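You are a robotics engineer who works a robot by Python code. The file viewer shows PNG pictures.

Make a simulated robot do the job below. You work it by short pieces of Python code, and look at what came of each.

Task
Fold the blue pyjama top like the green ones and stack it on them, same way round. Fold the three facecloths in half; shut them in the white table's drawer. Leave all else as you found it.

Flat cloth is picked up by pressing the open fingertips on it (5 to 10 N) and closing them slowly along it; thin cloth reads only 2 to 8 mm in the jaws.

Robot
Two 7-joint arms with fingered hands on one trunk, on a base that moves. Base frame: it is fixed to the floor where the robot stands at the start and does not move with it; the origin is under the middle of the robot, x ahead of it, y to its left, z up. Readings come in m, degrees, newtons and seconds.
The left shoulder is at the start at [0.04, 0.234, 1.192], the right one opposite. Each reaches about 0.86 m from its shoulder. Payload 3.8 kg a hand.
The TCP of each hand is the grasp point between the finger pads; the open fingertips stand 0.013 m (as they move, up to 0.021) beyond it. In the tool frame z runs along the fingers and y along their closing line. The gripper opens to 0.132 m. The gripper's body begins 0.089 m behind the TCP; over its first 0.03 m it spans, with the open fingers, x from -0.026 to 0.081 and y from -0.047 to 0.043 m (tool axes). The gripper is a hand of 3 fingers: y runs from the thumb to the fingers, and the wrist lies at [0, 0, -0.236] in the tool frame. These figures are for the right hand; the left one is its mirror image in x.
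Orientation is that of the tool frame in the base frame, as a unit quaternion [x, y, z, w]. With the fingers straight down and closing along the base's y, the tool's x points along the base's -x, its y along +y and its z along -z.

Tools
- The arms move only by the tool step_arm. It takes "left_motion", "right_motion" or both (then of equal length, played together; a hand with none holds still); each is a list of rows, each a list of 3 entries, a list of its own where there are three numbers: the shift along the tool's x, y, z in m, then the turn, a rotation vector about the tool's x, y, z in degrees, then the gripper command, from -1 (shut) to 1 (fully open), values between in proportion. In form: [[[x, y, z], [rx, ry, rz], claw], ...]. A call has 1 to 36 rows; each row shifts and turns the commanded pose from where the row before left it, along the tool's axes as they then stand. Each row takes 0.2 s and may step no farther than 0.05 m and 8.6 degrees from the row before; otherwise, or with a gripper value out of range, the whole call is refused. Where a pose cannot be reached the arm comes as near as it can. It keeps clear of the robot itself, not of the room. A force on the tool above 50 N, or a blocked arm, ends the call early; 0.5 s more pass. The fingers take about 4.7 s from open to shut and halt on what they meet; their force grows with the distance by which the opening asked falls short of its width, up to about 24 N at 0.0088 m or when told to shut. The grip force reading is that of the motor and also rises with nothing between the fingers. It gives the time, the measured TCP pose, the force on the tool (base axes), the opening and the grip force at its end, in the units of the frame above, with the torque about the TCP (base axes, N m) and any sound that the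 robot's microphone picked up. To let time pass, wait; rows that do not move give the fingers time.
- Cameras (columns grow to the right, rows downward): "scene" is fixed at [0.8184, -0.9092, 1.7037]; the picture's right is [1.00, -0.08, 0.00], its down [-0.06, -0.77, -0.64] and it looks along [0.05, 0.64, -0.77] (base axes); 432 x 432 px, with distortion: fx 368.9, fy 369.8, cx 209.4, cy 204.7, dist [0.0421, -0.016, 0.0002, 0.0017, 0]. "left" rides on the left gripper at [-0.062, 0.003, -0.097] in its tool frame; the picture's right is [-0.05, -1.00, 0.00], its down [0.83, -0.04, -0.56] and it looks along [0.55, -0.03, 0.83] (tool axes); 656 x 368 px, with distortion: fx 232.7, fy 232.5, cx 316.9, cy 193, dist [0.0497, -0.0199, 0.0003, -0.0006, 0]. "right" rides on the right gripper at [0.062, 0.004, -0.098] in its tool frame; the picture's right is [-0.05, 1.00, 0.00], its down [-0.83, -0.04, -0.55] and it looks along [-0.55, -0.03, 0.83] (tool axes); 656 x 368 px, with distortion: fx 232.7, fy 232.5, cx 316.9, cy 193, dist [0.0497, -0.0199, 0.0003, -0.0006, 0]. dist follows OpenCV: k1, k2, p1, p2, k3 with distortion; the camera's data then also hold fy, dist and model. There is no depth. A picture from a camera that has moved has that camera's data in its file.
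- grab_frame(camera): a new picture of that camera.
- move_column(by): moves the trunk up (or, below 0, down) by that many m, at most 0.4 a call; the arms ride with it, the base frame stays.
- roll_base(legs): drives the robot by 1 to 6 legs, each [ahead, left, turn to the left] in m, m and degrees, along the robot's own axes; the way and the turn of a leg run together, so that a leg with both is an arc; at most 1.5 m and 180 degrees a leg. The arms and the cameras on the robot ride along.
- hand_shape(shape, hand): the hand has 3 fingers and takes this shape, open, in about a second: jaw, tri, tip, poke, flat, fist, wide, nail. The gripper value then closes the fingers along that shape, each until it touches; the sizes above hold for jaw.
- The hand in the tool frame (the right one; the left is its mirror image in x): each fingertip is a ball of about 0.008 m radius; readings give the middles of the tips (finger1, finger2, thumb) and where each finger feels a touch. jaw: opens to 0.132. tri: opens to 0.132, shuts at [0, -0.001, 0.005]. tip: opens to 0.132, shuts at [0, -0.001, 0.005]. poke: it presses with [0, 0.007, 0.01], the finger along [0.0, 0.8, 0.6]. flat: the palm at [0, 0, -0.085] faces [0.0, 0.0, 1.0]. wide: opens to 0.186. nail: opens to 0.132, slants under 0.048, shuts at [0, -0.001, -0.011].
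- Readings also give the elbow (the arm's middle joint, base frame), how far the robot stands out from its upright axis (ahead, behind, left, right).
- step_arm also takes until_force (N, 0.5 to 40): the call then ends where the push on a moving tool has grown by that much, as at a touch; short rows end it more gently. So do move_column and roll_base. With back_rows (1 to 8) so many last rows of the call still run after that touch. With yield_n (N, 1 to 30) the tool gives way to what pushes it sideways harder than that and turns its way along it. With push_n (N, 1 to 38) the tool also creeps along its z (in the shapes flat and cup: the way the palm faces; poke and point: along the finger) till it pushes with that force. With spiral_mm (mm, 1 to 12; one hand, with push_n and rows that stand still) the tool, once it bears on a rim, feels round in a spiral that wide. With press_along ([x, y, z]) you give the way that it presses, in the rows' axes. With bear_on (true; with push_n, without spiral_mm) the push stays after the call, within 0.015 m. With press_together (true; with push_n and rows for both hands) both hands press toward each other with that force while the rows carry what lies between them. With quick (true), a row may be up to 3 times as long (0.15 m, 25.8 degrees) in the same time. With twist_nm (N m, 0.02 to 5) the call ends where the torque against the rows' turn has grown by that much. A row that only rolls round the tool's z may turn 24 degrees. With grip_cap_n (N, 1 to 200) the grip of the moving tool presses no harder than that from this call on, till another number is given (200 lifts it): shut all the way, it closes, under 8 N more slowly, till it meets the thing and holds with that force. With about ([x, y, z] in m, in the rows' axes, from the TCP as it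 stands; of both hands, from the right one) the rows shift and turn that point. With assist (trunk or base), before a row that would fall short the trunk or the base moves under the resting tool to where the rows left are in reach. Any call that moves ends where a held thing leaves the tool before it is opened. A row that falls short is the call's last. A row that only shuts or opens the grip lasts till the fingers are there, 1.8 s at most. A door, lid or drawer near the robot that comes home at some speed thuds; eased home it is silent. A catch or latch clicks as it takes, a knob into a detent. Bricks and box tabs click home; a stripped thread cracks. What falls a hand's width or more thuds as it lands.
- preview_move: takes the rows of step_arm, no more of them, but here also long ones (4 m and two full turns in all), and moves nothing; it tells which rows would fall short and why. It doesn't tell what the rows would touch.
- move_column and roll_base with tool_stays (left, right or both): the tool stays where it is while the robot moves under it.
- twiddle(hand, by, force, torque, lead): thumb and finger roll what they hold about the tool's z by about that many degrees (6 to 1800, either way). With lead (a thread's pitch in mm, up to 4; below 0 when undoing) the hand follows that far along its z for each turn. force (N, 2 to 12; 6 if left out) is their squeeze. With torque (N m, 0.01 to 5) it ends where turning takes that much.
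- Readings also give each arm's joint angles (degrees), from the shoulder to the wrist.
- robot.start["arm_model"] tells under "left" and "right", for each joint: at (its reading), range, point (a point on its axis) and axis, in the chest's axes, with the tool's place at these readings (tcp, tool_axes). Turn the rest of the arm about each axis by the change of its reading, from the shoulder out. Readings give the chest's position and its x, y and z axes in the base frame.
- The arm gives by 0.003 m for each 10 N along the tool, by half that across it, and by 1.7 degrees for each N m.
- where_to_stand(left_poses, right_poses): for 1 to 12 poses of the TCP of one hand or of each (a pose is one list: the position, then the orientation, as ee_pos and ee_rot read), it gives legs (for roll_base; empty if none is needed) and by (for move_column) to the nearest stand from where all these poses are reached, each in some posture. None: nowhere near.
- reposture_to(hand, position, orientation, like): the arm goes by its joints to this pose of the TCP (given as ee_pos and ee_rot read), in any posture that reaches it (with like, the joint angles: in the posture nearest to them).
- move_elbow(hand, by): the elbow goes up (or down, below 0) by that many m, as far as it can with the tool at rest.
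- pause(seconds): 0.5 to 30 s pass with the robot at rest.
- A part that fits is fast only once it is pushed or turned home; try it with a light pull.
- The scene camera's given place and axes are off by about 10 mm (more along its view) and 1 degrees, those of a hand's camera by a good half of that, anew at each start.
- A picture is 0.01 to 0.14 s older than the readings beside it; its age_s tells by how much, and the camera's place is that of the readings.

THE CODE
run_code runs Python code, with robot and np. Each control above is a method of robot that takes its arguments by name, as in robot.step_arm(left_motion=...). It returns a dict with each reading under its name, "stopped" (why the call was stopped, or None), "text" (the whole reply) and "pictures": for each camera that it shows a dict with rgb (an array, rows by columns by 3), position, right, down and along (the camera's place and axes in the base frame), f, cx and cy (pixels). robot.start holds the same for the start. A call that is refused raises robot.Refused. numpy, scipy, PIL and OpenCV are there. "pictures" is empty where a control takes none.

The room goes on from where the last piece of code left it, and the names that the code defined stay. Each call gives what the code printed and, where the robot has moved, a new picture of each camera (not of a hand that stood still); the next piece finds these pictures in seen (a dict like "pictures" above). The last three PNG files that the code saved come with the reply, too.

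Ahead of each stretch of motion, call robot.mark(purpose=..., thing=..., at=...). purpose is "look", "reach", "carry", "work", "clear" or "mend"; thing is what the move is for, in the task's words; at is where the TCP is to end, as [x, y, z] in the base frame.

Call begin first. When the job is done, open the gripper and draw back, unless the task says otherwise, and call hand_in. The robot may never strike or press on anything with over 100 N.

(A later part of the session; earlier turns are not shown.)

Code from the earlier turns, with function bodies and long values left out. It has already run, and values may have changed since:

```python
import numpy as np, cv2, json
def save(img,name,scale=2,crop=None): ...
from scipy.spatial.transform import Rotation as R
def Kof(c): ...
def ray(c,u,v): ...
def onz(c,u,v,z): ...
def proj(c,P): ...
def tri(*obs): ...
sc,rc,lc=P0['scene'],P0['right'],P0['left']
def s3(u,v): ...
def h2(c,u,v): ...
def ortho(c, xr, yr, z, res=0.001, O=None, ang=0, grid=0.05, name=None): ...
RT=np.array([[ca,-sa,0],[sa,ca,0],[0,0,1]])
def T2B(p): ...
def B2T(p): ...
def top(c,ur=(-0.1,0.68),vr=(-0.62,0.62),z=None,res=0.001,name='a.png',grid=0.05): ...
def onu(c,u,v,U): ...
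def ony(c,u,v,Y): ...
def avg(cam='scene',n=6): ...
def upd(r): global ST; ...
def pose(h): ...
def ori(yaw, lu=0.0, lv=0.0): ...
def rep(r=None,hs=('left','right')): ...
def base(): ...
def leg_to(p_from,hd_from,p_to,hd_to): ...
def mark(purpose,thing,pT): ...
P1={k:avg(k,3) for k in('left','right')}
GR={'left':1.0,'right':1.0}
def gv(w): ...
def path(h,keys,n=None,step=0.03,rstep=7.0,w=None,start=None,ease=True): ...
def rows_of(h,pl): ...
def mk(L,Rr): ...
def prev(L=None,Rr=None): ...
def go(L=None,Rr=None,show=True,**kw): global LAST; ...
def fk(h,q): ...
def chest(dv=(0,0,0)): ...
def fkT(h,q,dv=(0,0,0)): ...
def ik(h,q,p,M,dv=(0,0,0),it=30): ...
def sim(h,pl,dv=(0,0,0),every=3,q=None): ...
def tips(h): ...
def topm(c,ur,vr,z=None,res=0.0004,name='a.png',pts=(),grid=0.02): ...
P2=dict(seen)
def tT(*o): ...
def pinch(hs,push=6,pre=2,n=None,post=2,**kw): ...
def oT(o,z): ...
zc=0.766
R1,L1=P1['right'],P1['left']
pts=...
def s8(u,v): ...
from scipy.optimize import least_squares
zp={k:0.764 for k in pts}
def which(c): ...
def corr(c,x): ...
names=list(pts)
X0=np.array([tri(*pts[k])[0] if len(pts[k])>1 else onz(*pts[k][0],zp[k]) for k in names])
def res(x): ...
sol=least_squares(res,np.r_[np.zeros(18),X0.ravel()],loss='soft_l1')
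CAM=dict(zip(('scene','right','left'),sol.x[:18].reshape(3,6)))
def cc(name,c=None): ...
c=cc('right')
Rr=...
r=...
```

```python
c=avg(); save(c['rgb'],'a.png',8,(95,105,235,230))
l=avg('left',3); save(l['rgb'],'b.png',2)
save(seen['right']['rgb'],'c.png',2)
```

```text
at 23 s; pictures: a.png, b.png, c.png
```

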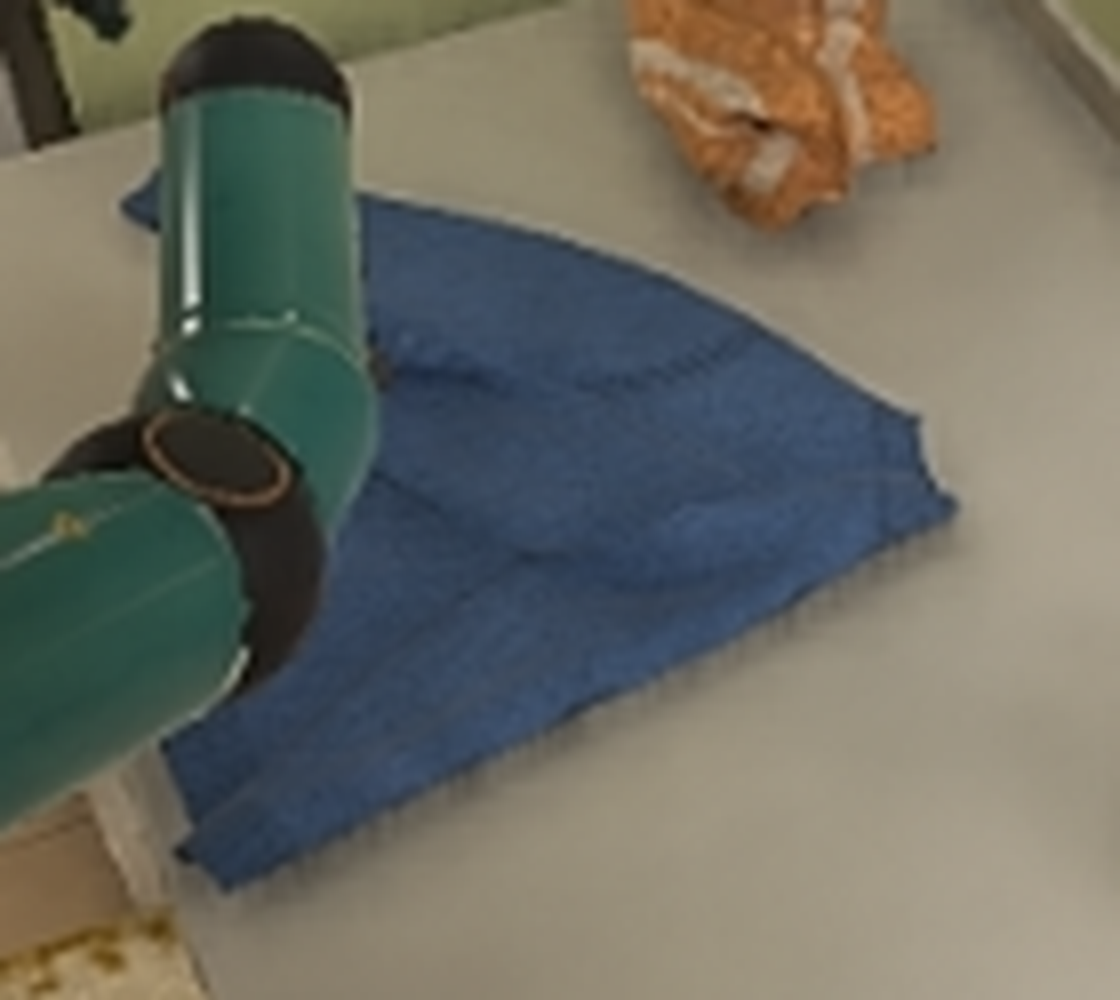

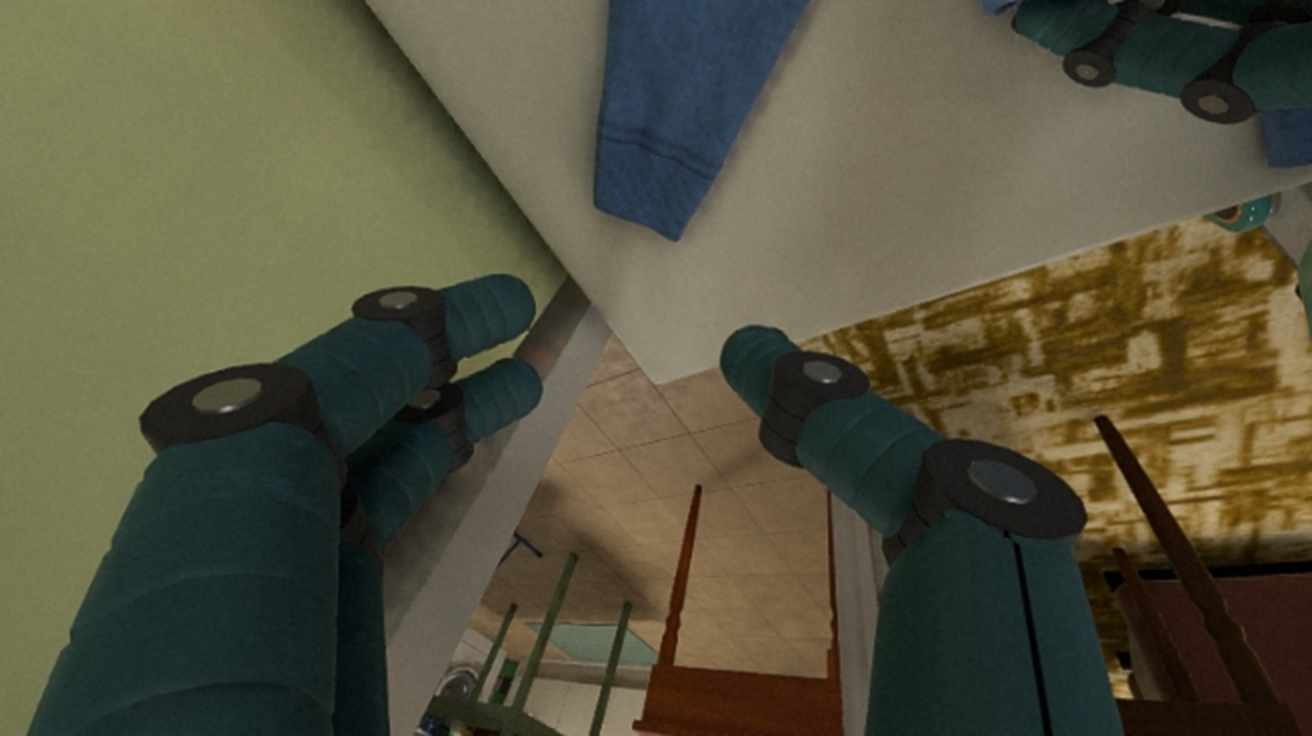

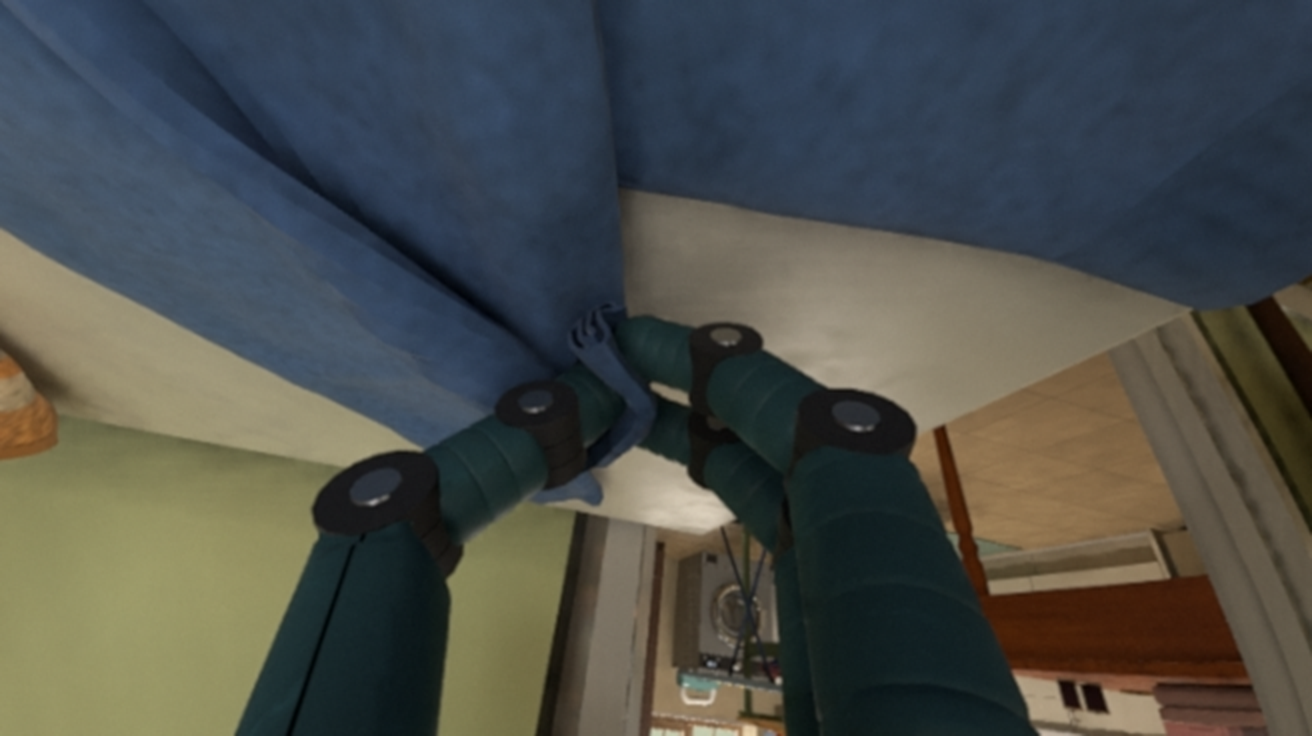

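```python
mark('mend','blue pyjama top',(0.135,-0.15,0.85))
Rr=path('right',[((0.128,0.25,0.86),ori(192,0,20)),((0.13,0.11,0.925),ori(180,0,12)),((0.13,-0.04,0.92),ori(168,0,3)),((0.133,-0.155,0.84),ori(158))],step=0.03)
r=go(None,Rr); top(cc('scene',avg(n=3)),z=0.764)
```

```text
stopped: None t 27.8 
right p [ 0.135  -0.1554  0.8405] z [ 0. -0. -1.] yawY 158 w 0.0058 gf 23.8 F [-0.1  0.1 -0.1] elb [ 0.012 -0.427  1.1  ] q [66.7, 58.9, -63.4, 116.8, 74.2, -87.1, -87.1]
["right joints allow a turn about the tool's z of: [270.0, -80.0]"]
at 28 s; pictures: scene, right, a.png
```

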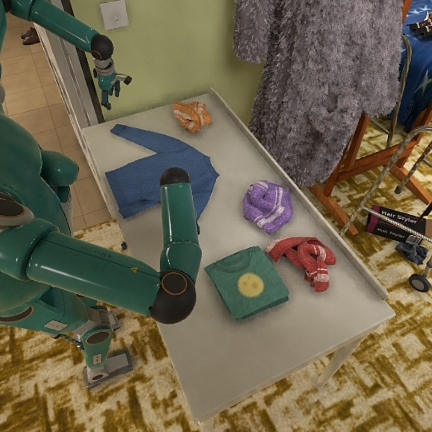

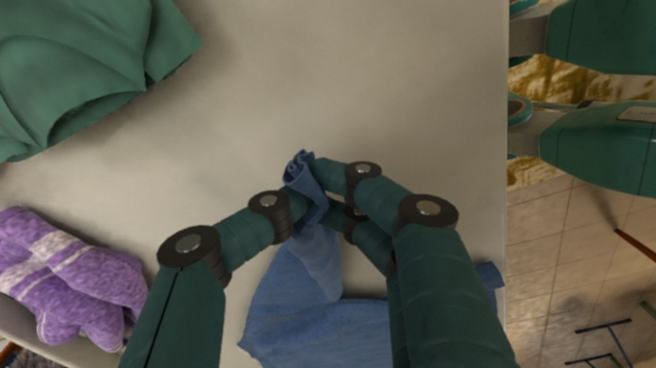

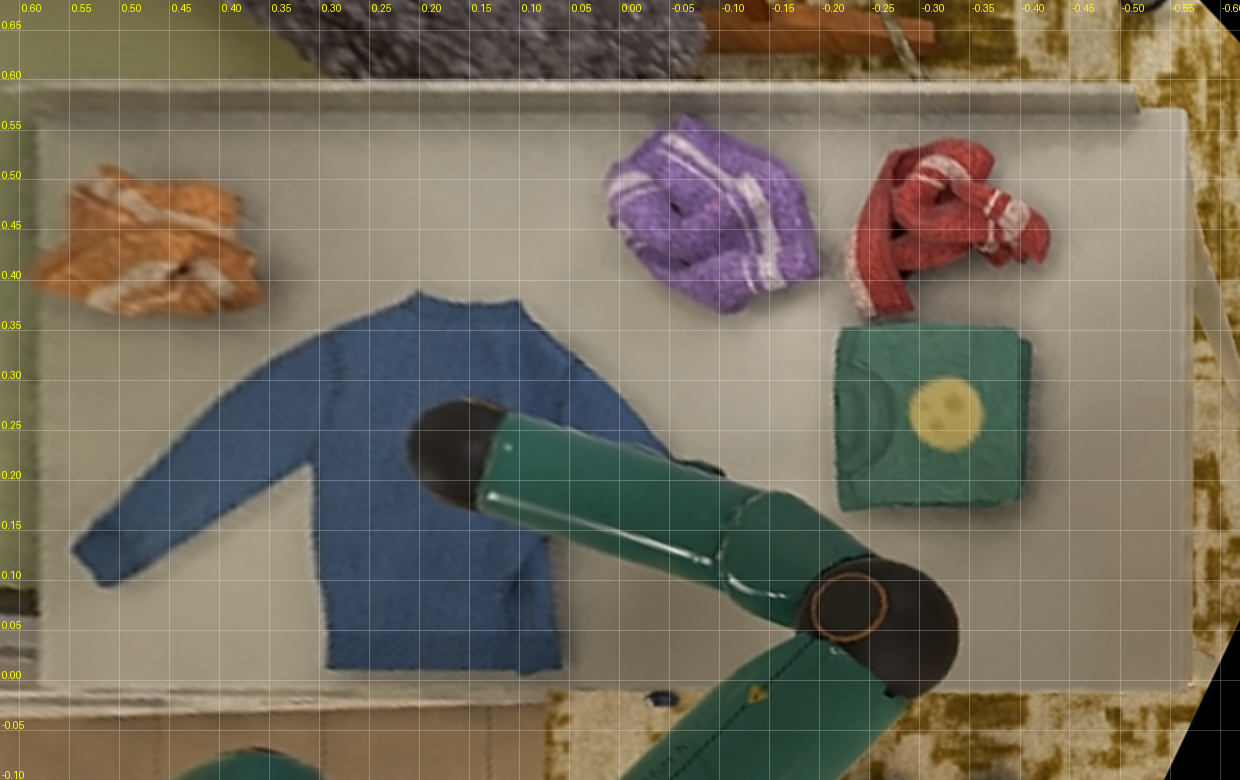

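```python
c=avg(); save(c['rgb'],'a.png',8,(95,115,235,240))
save(avg('right',3)['rgb'],'b.png',3,(150,100,560,368))
```

```text
at 28 s; pictures: a.png, b.png
```

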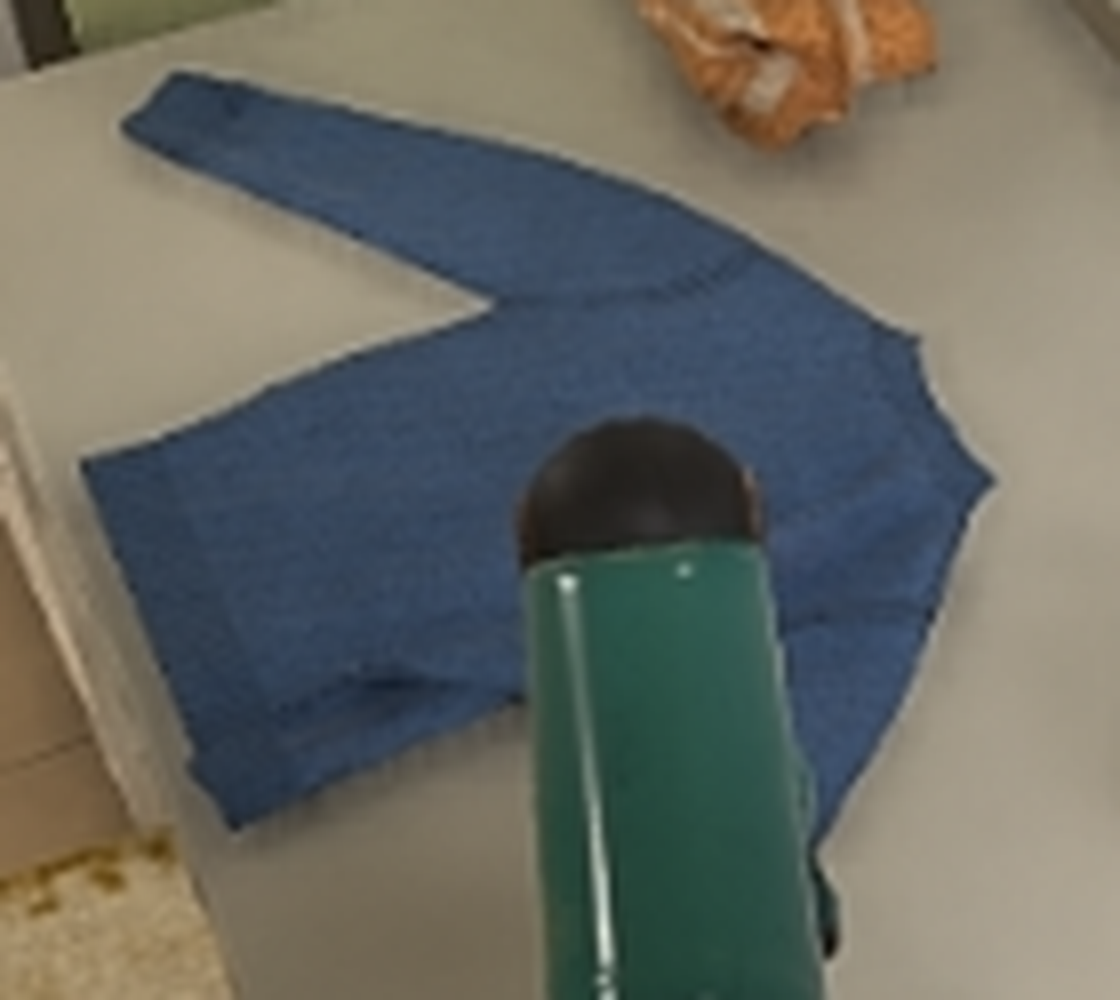

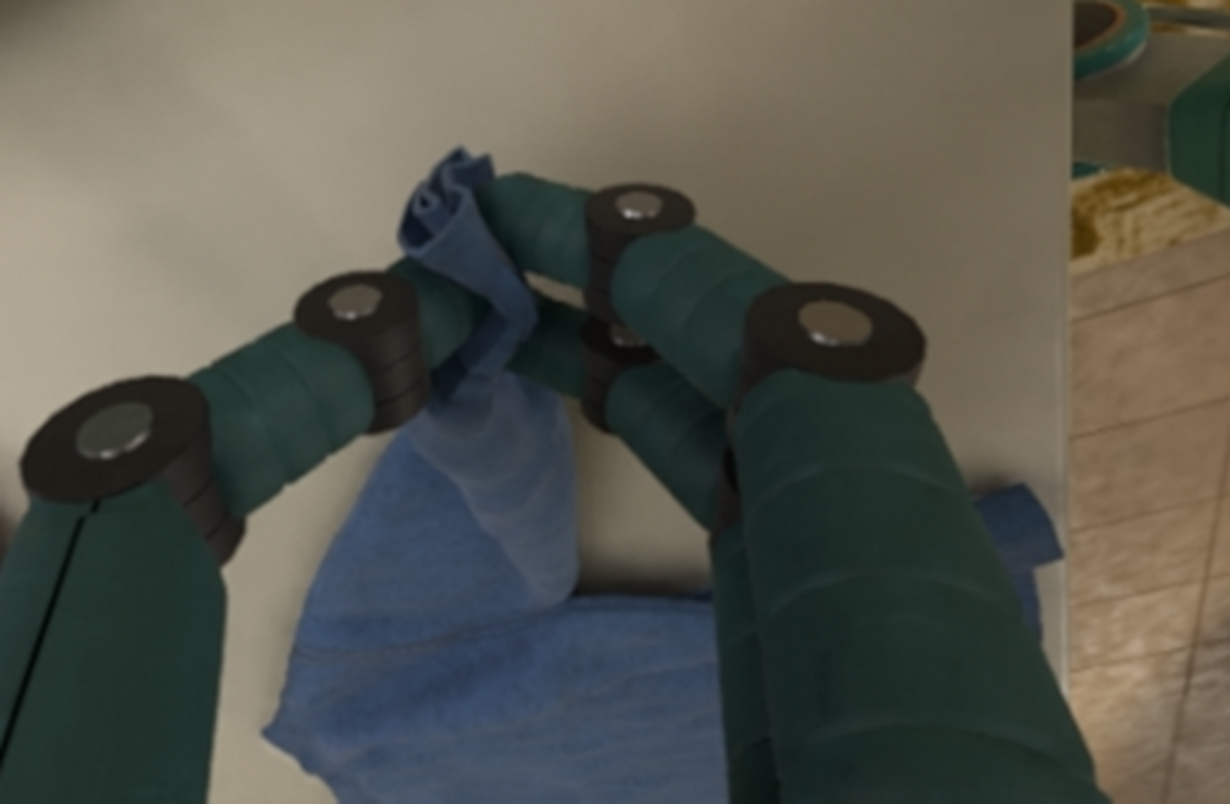

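```python
mark('mend','blue pyjama top',(0.195,0.265,0.79))
Rr=path('right',[((0.18,-0.11,0.885),ori(160)),((0.2,0.0,0.91),ori(168,5,0)),((0.2,0.11,0.895),ori(178,10,6)),((0.197,0.21,0.84),ori(190,12,12)),((0.195,0.265,0.792),ori(198,13,16))],step=0.026)
sim('right',Rr,every=8); r=prev(None,Rr)
if 'every row' in r['text']: r=go(None,Rr); top(cc('scene',avg(n=3)),z=0.77)
```

```text
0 [ 0.14 -0.15  0.85] err 0.000 elb [ 0.02 -0.42  1.1 ] wr [ 0.14 -0.15  1.08] [ 68.  58. -63. 115.  75. -88. -88.]
8 [0.2  0.01 0.91] err 0.000 elb [ 0.09 -0.27  1.12] wr [0.18 0.01 1.14] [ 85.  33. -65.  96.  74. -93. -90.]
16 [0.2  0.2  0.84] err 0.000 elb [ 0.08 -0.13  1.09] wr [0.15 0.16 1.07] [  87.    7.  -72.   72.   63.  -75. -106.]
20 [0.19 0.26 0.79] err 0.000 elb [ 0.05 -0.08  1.07] wr [0.14 0.2  1.01] [  85.   -4.  -75.   55.   60.  -63. -118.]
preview: every row is in reach
right fingertips at the last pose, as now bent (base frame): [[0.693, 0.09, 0.785], [0.679, 0.109, 0.79], [0.695, 0.106, 0.793]]
stopped: None t 32.5 
right p [0.1954 0.2655 0.7927] z [ 0.23  0.27 -0.94] yawY -164 w 0.0058 gf 24.5 F [-0.4 -0.  -0.4] elb [ 0.05  -0.079  1.065] q [84.8, -4.4, -74.6, 55.4, 59.1, -63.7, -117.7]
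["right joints allow a turn about the tool's z of: [250.0, -60.0]"]
at 33 s; pictures: scene, right, a.png
```

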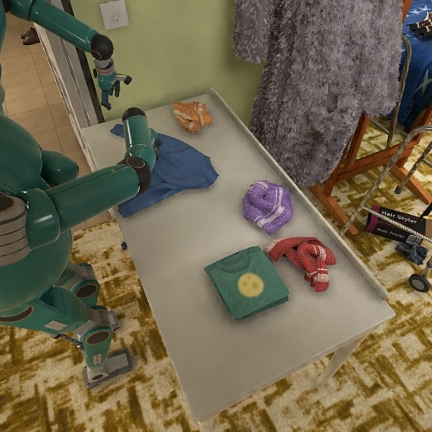

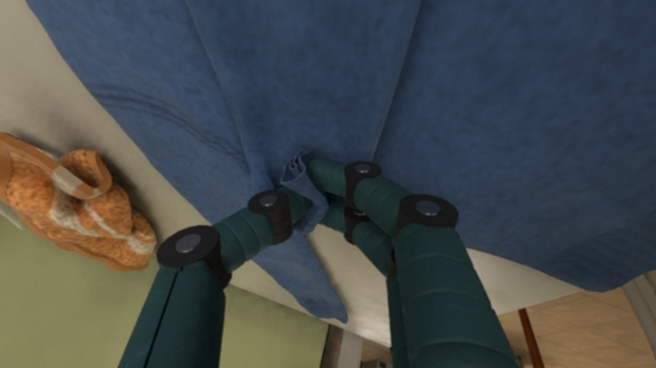

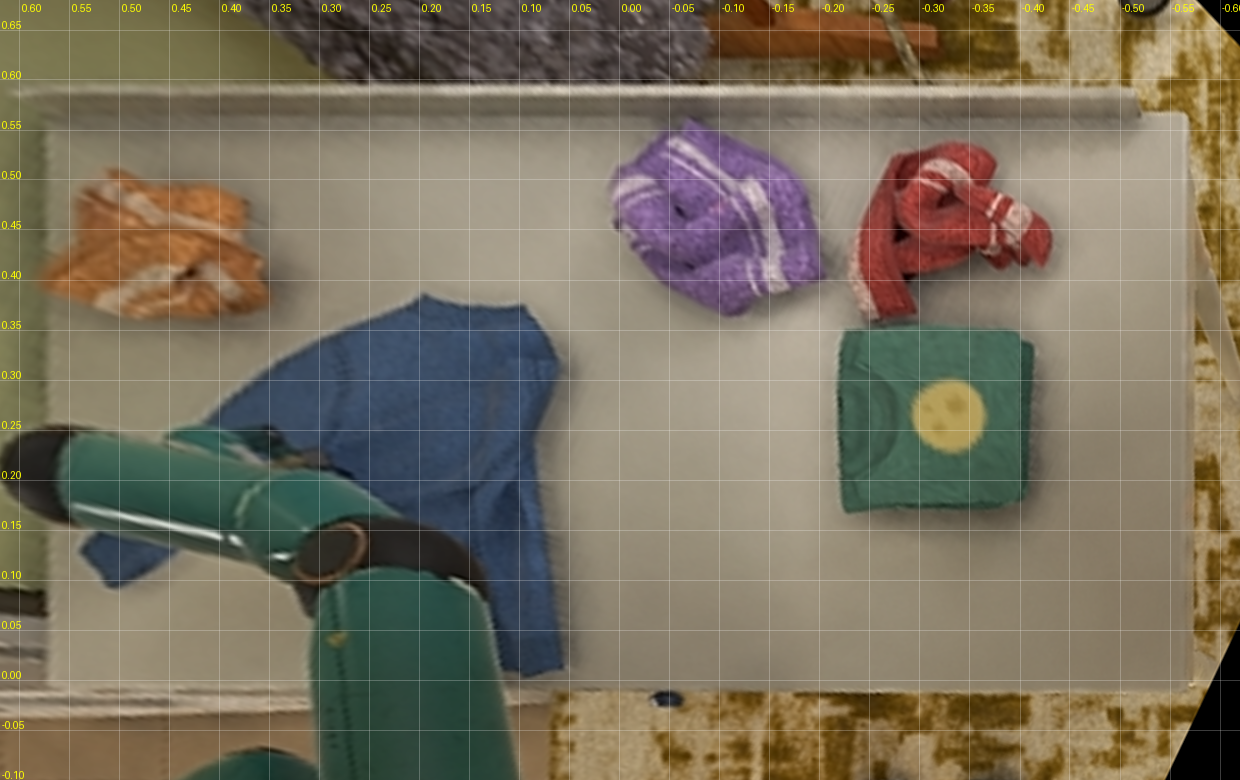

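```python
mark('work','blue pyjama top',(0.055,0.122,0.79))
Rr=path('right',[((0.18,0.235,0.83),ori(180,10,12)),((0.14,0.17,0.855),ori(145,5,4)),((0.09,0.13,0.835),ori(112,2,0)),((0.055,0.122,0.79),ori(98,0,0))],step=0.02)
sim('right',Rr,every=8); r=prev(None,Rr)
if 'every row' in r['text']: r=go(None,Rr); top(cc('scene',avg(n=3)),z=0.77); top(cc('right'),z=0.772,name='b.png')
```

```text
0 [0.19 0.26 0.8 ] err 0.000 elb [ 0.05 -0.08  1.07] wr [0.14 0.2  1.02] [  85.   -4.  -74.   57.   59.  -65. -115.]
8 [0.14 0.17 0.85] err 0.000 elb [ 0.07 -0.14  1.07] wr [0.12 0.15 1.09] [ 82.   7. -65.  81.  62. -92. -60.]
16 [0.06 0.12 0.8 ] err 0.000 elb [ 0.04 -0.17  1.  ] wr [0.06 0.12 1.03] [  68.    9.  -66.   95.   55. -101.   -8.]
17 [0.06 0.12 0.79] err 0.000 elb [ 0.04 -0.17  0.99] wr [0.05 0.12 1.03] [  67.    8.  -66.   95.   54. -100.   -6.]
preview: every row is in reach
right fingertips at the last pose, as now bent (base frame): [[0.596, -0.081, 0.787], [0.617, -0.069, 0.787], [0.612, -0.086, 0.789]]
stopped: None t 36.7 
right p [0.0545 0.1219 0.7898] z [-0.  0. -1.] yawY 98 w 0.0049 gf 23.8 F [ 0.1 -0.   0.3] elb [ 0.043 -0.176  0.993] q [67.8, 9.0, -67.3, 95.5, 55.4, -99.4, -5.4]
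["right joints allow a turn about the tool's z of: [190.0, -180.0]"]
at 37 s; pictures: scene, right, a.png, b.png
```

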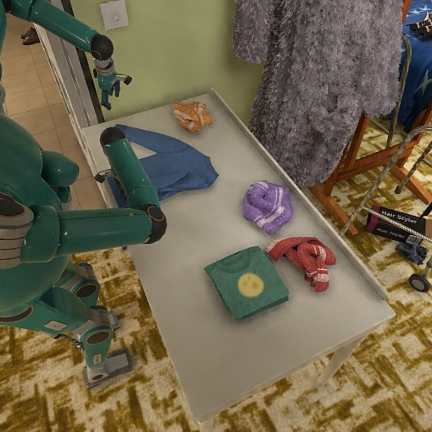

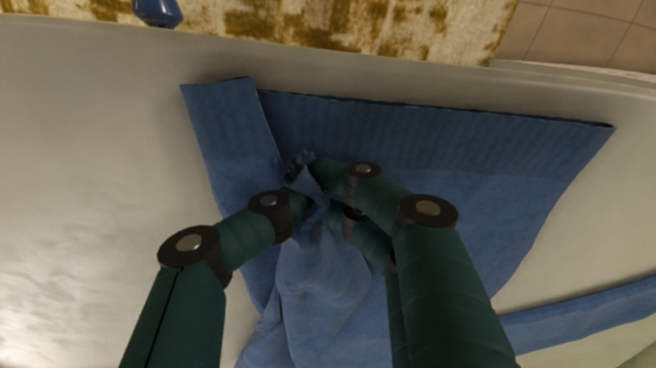

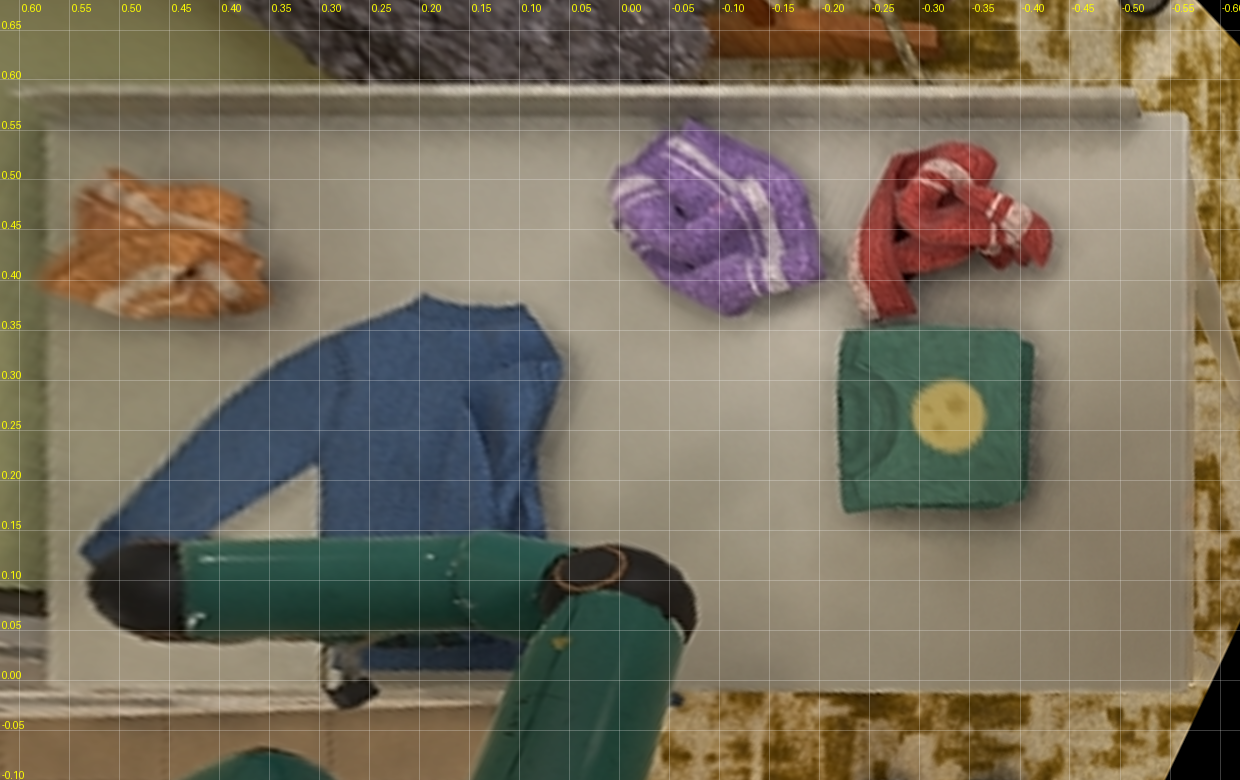

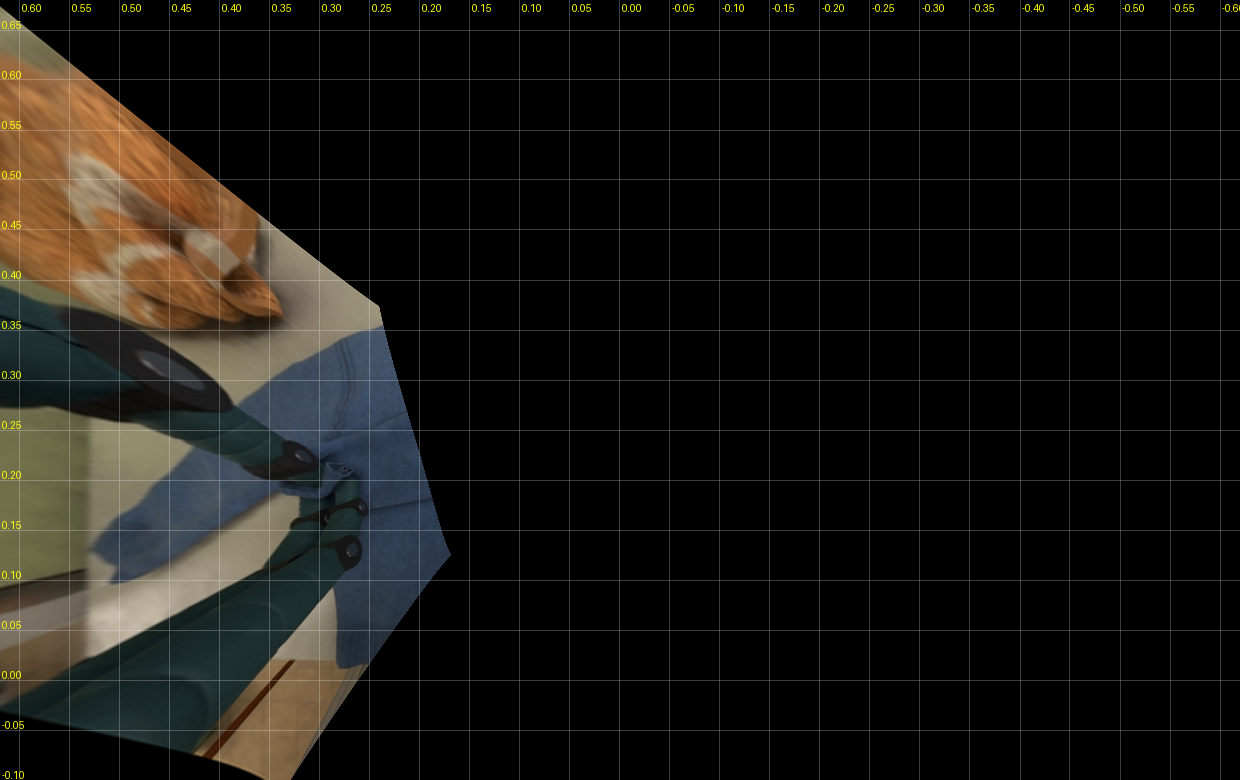

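```python
def cam(name,n=3): return cc(name,avg(name,n))
for lean in(0,10,15):
    L=path('left',[((0.127,0.505,0.85),ori(43,-0.655*lean,0.755*lean)),((0.128,0.510,0.775),ori(41,-0.655*lean,0.755*lean))],n=12)
    print(lean); sim('left',L,every=6)
l=cam('left')
# door frame edges seen by the left camera, cut with the plane v=0.60
for px in[(570,272),(590,303),(612,330),(515,360),(435,620),(470,620)]:
    o,d=ray(l,px[0]/2,px[1]/2);o=B2T(o);d=RT.T@d; print(px,[(o+d*(V-o[1])/d[1]).round(3) for V in(0.59,0.61)])
```

```text
0
0 [0.12 0.47 0.93] err 0.000 elb [-0.11  0.54  1.29] wr [0.12 0.41 1.15] [ 115.   93. -121.  116.   85.  -73.   97.]
6 [0.13 0.51 0.84] err 0.000 elb [-0.11  0.55  1.26] wr [0.13 0.51 1.08] [ 102.   93. -123.  100.  103.  -52.   61.]
11 [0.13 0.51 0.77] err 0.000 elb [-0.07  0.54  1.23] wr [0.13 0.51 1.01] [  93.   86. -124.   94.  104.  -42.   58.]
10
0 [0.12 0.47 0.92] err 0.000 elb [-0.11  0.54  1.29] wr [0.12 0.4  1.15] [ 115.   93. -121.  116.   85.  -73.   97.]
6 [0.13 0.51 0.84] err 0.000 elb [-0.07  0.54  1.26] wr [0.15 0.47 1.07] [ 102.   87. -123.   98.   99.  -60.   68.]
11 [0.13 0.51 0.78] err 0.000 elb [-0.05  0.53  1.22] wr [0.15 0.48 1.01] [  94.   80. -124.   92.   98.  -51.   66.]
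15
0 [0.12 0.47 0.92] err 0.000 elb [-0.1   0.54  1.29] wr [0.12 0.4  1.15] [ 115.   93. -121.  116.   85.  -73.   97.]
6 [0.13 0.51 0.84] err 0.000 elb [-0.06  0.53  1.25] wr [0.17 0.46 1.07] [ 102.   83. -123.   97.   97.  -64.   70.]
11 [0.13 0.51 0.78] err 0.000 elb [-0.03  0.52  1.22] wr [0.17 0.46 1.  ] [  94.   77. -124.   91.   97.  -56.   69.]
(570, 272) [array([0.102, 0.59 , 0.759]), array([0.094, 0.61 , 0.731])]
(590, 303) [array([0.078, 0.59 , 0.762]), array([0.068, 0.61 , 0.734])]
(612, 330) [array([0.053, 0.59 , 0.76 ]), array([0.039, 0.61 , 0.733])]
(515, 360) [array([0.099, 0.59 , 0.846]), array([0.09 , 0.61 , 0.828])]
(435, 620) [array([0.066, 0.59 , 0.964]), array([0.054, 0.61 , 0.959])]
(470, 620) [array([0.052, 0.59 , 0.958]), array([0.038, 0.61 , 0.952])]
at 37 s; pictures: none, as the robot has not moved
```

```python
def hold(h,n,w=None,start=None):
    p,M=pose(h) if start is None else start[:2]
    g=(GR[h] if start is None else start[2]) if w is None else gv(w)
    return [(p,M,g)]*n
mark('clear','blue pyjama top',(0.19,-0.15,0.96))
Rr=hold('right',5,0.04)
Rr+=path('right',[((0.052,0.12,0.83),ori(98)),((0.09,0.04,0.92),ori(120,0,5)),((0.19,-0.15,0.96),ori(170,0,22))],n=17,start=Rr[-1],w=0.05)
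lean=6
L=hold('left',8)+path('left',[((0.127,0.505,0.85),ori(43,-0.655*lean,0.755*lean)),((0.128,0.510,0.792),ori(41,-0.655*lean,0.755*lean))],n=14)
r=go(L,Rr)
topm(cam('left'),(0.03,0.25),(0.38,0.62),0.765,0.0003,'a.png',tips('left')); top(cam('right'),z=0.77,name='b.png')
```

```text
stopped: None t 42.2 
left p [0.1275 0.5095 0.7919] z [-0.07  0.08 -0.99] yawY 41 w 0.0441 gf 0.0 F [-0.  -0.4 -0.6] elb [-0.065  0.536  1.235] q [95.3, 84.2, -123.4, 94.8, 99.9, -49.7, 63.7]
right p [ 0.1899 -0.15    0.9608] z [-0.    0.37 -0.93] yawY 170 w 0.0499 gf 0.0 F [-0.3  1.   0.2] elb [-0.009 -0.454  1.122] q [64.5, 65.0, -41.2, 107.7, 96.2, -84.3, -115.8]
["left joints allow a turn about the tool's z of: [230.0, -110.0]", "right joints allow a turn about the tool's z of: [290.0, -50.0]"]
at 42 s; pictures: scene, right, left, a.png, b.png
```

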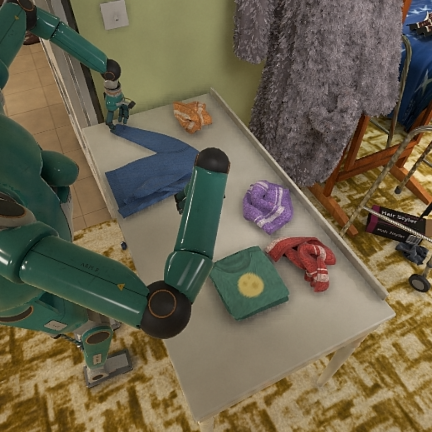

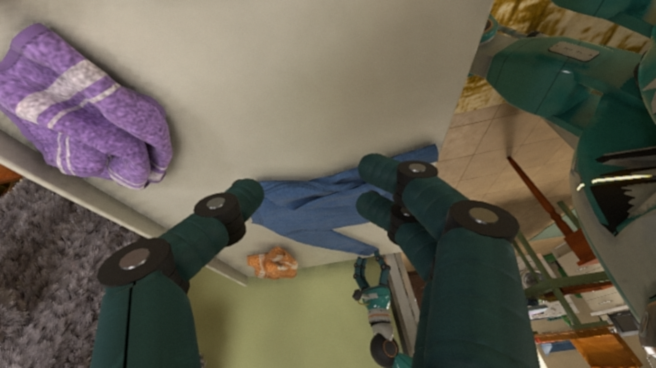

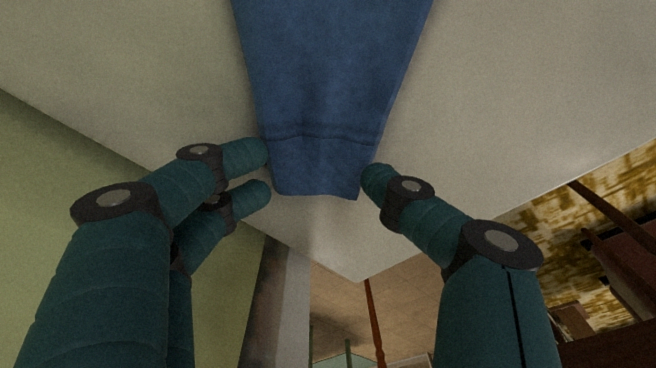

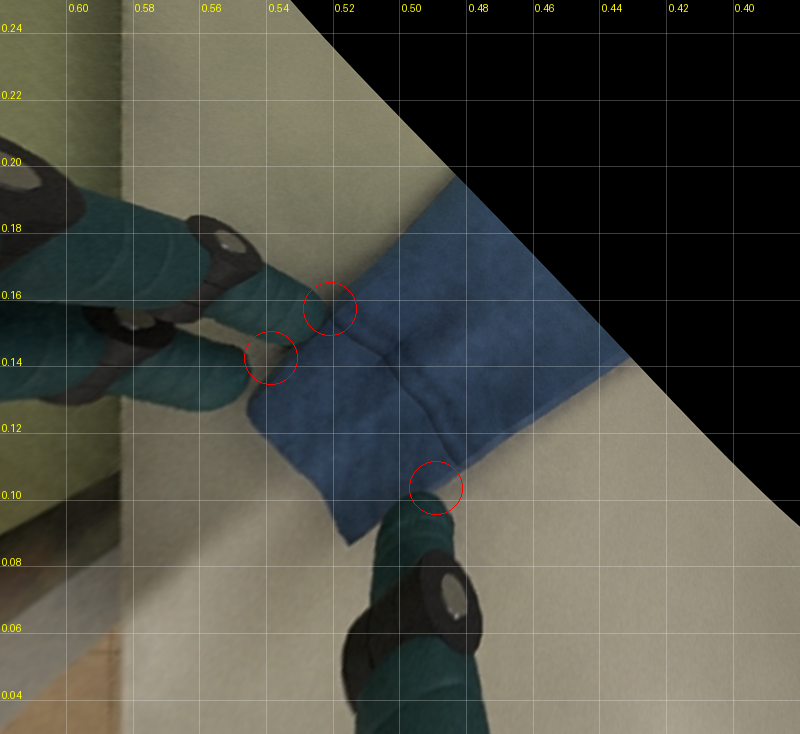

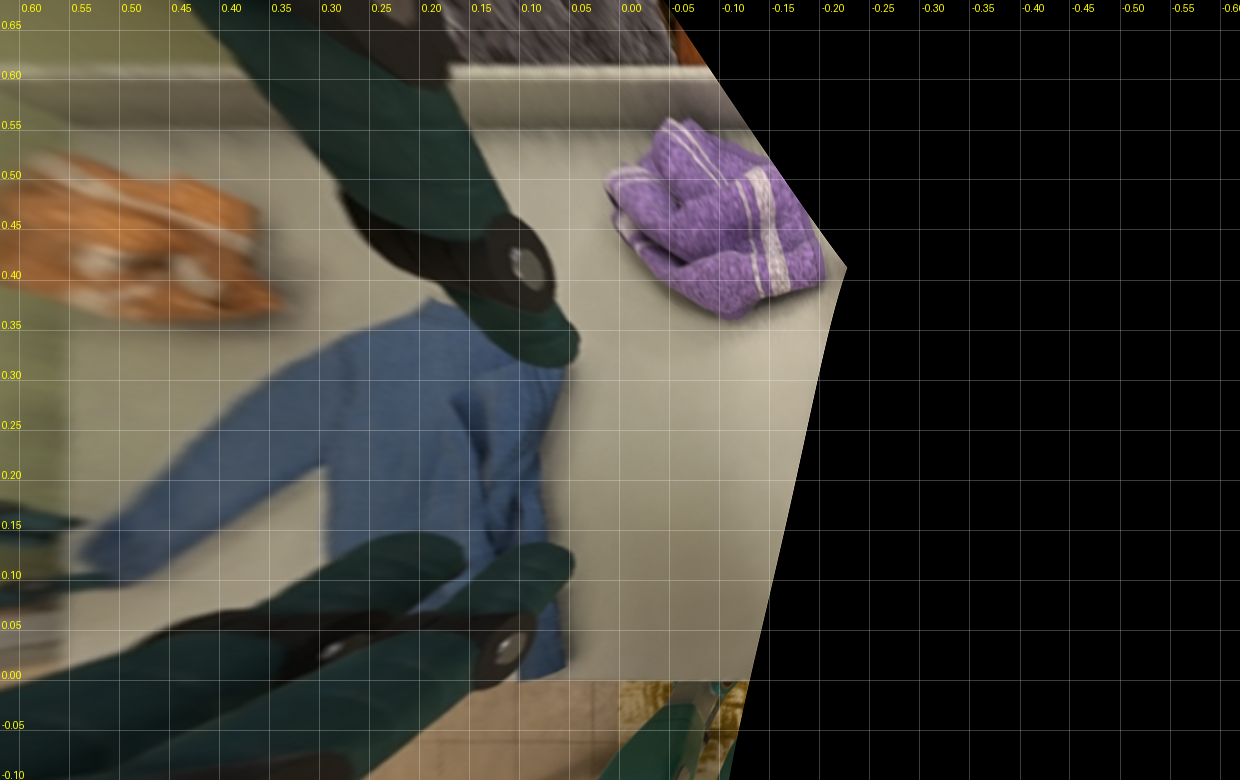

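```python
mark('reach','blue pyjama top',(0.127,0.509,0.772))
L=path('left',[((0.127,0.509,0.7735),None)],n=3,ease=False)
g0=GR['left']; L+=[L[-1]]
r=go(L,None,until_force=6)
r=pinch(['left'],pre=1,post=1)
```

```text
stopped: stopped in row 4 (left hand): the force on the tool changed by as much as was asked; the commanded pose now lies on the row's line, as far along as the tool got t 43.7 
left p [0.128  0.5103 0.7772] z [-0.07  0.08 -0.99] yawY 41 w 0.0441 gf 0.0 F [-0.3 -0.8  1. ] elb [-0.06   0.533  1.227] q [93.1, 82.7, -123.0, 93.5, 99.3, -47.7, 64.1]
["left joints allow a turn about the tool's z of: [230.0, -110.0]", "stopped in row 4 (left hand): the force on the tool changed by as much as was asked; the commanded pose now lies on the row's line, as far along as the tool got"]
stopped: None t 47.6 
left p [0.1291 0.5109 0.7743] z [-0.06  0.08 -0.99] yawY 41 w 0.0067 gf 23.6 F [ 0.5 -0.1  6.5] elb [-0.059  0.533  1.225] q [92.4, 82.4, -122.7, 93.0, 99.4, -47.3, 63.9]
["left joints allow a turn about the tool's z of: [230.0, -110.0]"]
at 48 s; pictures: scene, left
```

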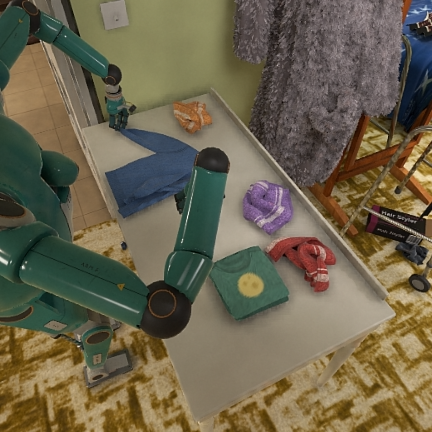

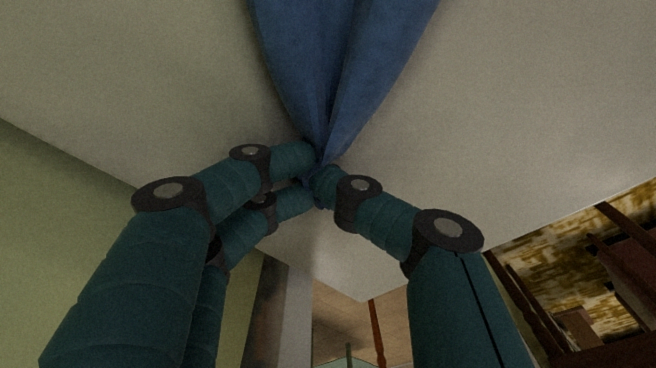

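```python
mark('work','blue pyjama top',(0.2,0.04,0.805))
L=path('left',[((0.133,0.495,0.815),ori(39,-3,5)),((0.16,0.42,0.885),ori(30,0,5)),((0.185,0.31,0.915),ori(17,0,5)),((0.197,0.2,0.9),ori(4,0,3)),((0.2,0.1,0.85),ori(-10,0,0)),((0.2,0.04,0.805),ori(-18,0,0))],step=0.025)
sim('left',L,every=8); r=prev(L,None)
if 'every row' in r['text']: r=go(L,None); top(cam('scene'),z=0.77); top(cam('right'),z=0.772,name='b.png')
```

```text
0 [0.13 0.51 0.78] err 0.000 elb [-0.06  0.53  1.23] wr [0.14 0.49 1.02] [  94.   83. -123.   94.   99.  -48.   64.]
8 [0.17 0.38 0.9 ] err 0.000 elb [-0.04  0.51  1.28] wr [0.17 0.36 1.14] [ 111.   80. -117.  108.   98.  -63.   68.]
16 [0.2  0.19 0.9 ] err 0.000 elb [0.05 0.4  1.27] wr [0.2  0.18 1.13] [ 111.   54. -109.  103.  102.  -63.   66.]
24 [0.2  0.04 0.8 ] err 0.000 elb [0.1  0.28 1.19] wr [0.2  0.04 1.04] [ 103.   28. -106.   85.   98.  -58.   55.]
preview: every row is in reach
left fingertips at the last pose, as now bent (base frame): [[0.782, -0.119, 0.8], [0.78, -0.095, 0.799], [0.768, -0.108, 0.802]]
stopped: None t 53.1 
left p [0.1987 0.0397 0.8029] z [-0. -0. -1.] yawY -18 w 0.0041 gf 11.4 F [-0.2 -0.5 -0.1] elb [0.099 0.276 1.192] q [102.6, 28.4, -106.0, 84.7, 98.0, -58.2, 55.6]
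["left joints allow a turn about the tool's z of: [220.0, -120.0]"]
at 54 s; pictures: scene, left, a.png, b.png
```

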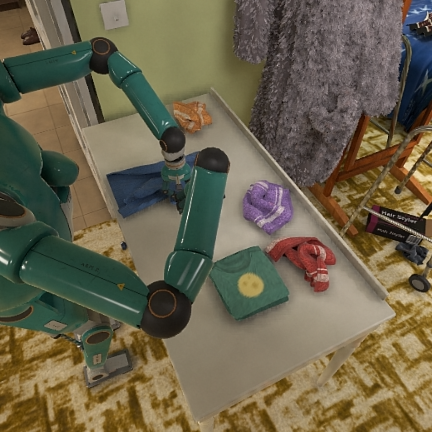

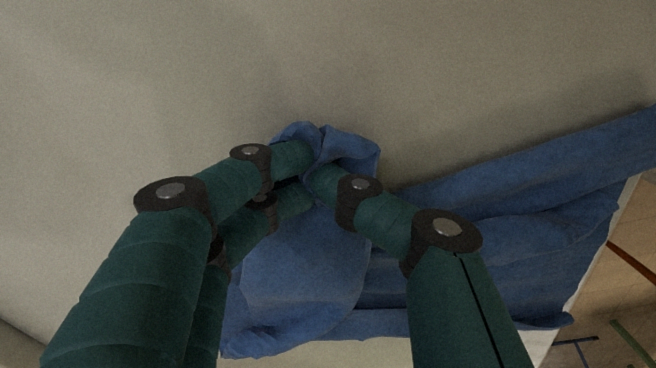

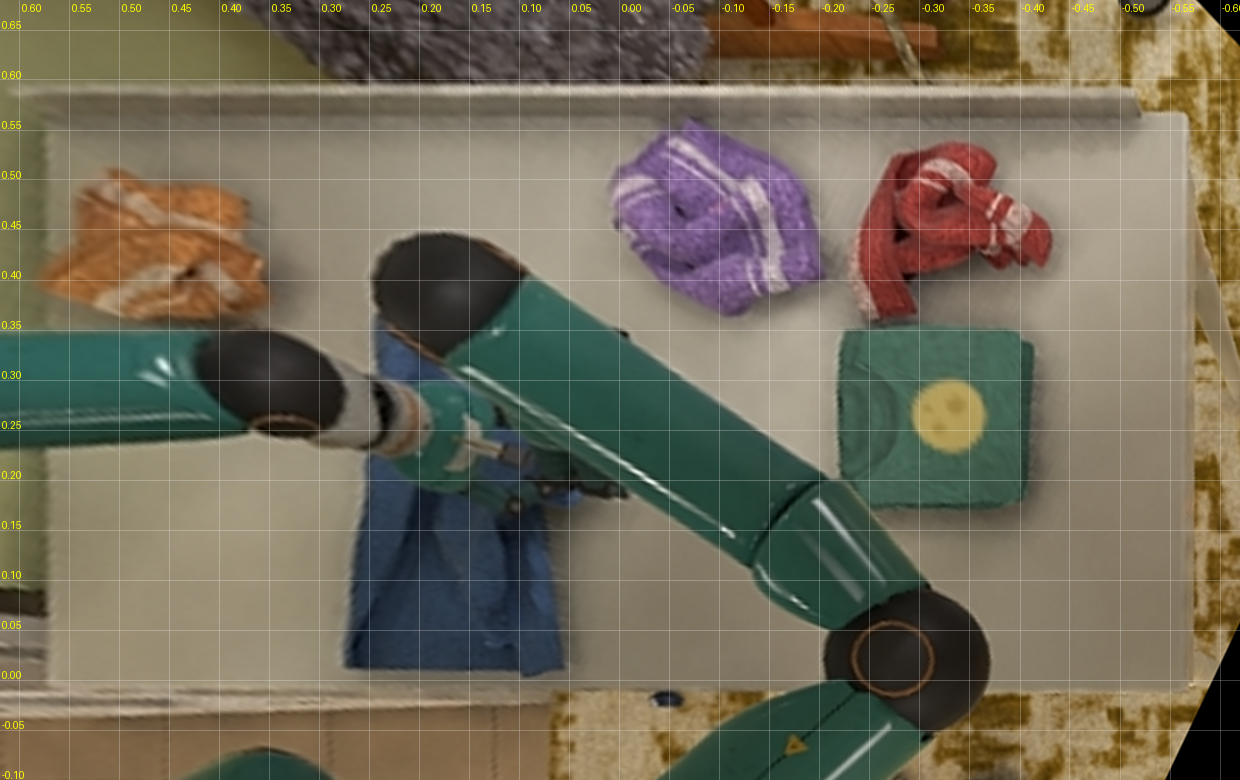

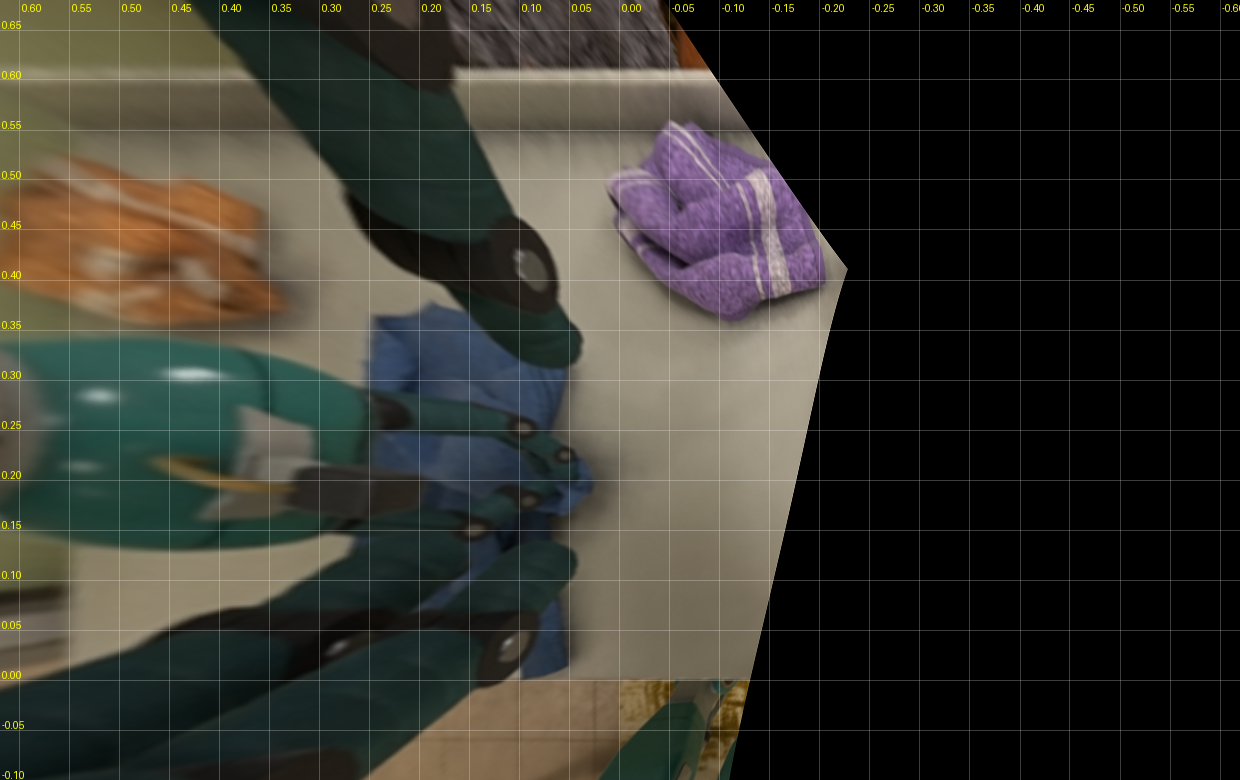

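```python
mark('work','blue pyjama top',(0.24,0.003,0.80))
L=path('left',[((0.24,0.003,0.80),ori(-18,4,0))],n=5)
r=go(L,None); top(cam('scene'),(-0.05,0.45),(-0.1,0.4),z=0.77,res=0.0006); top(cam('left'),(-0.05,0.45),(-0.1,0.4),z=0.772,res=0.0006,name='b.png')
```

```text
stopped: None t 55.0 
left p [0.24   0.0026 0.7995] z [ 0.07 -0.   -1.  ] yawY -18 w 0.0026 gf 10.7 F [ 0.1  0.2 -0.6] elb [0.098 0.236 1.174] q [101.5, 20.5, -104.2, 71.5, 97.5, -59.6, 51.9]
["left joints allow a turn about the tool's z of: [220.0, -120.0]"]
at 56 s; pictures: scene, left, a.png, b.png
```

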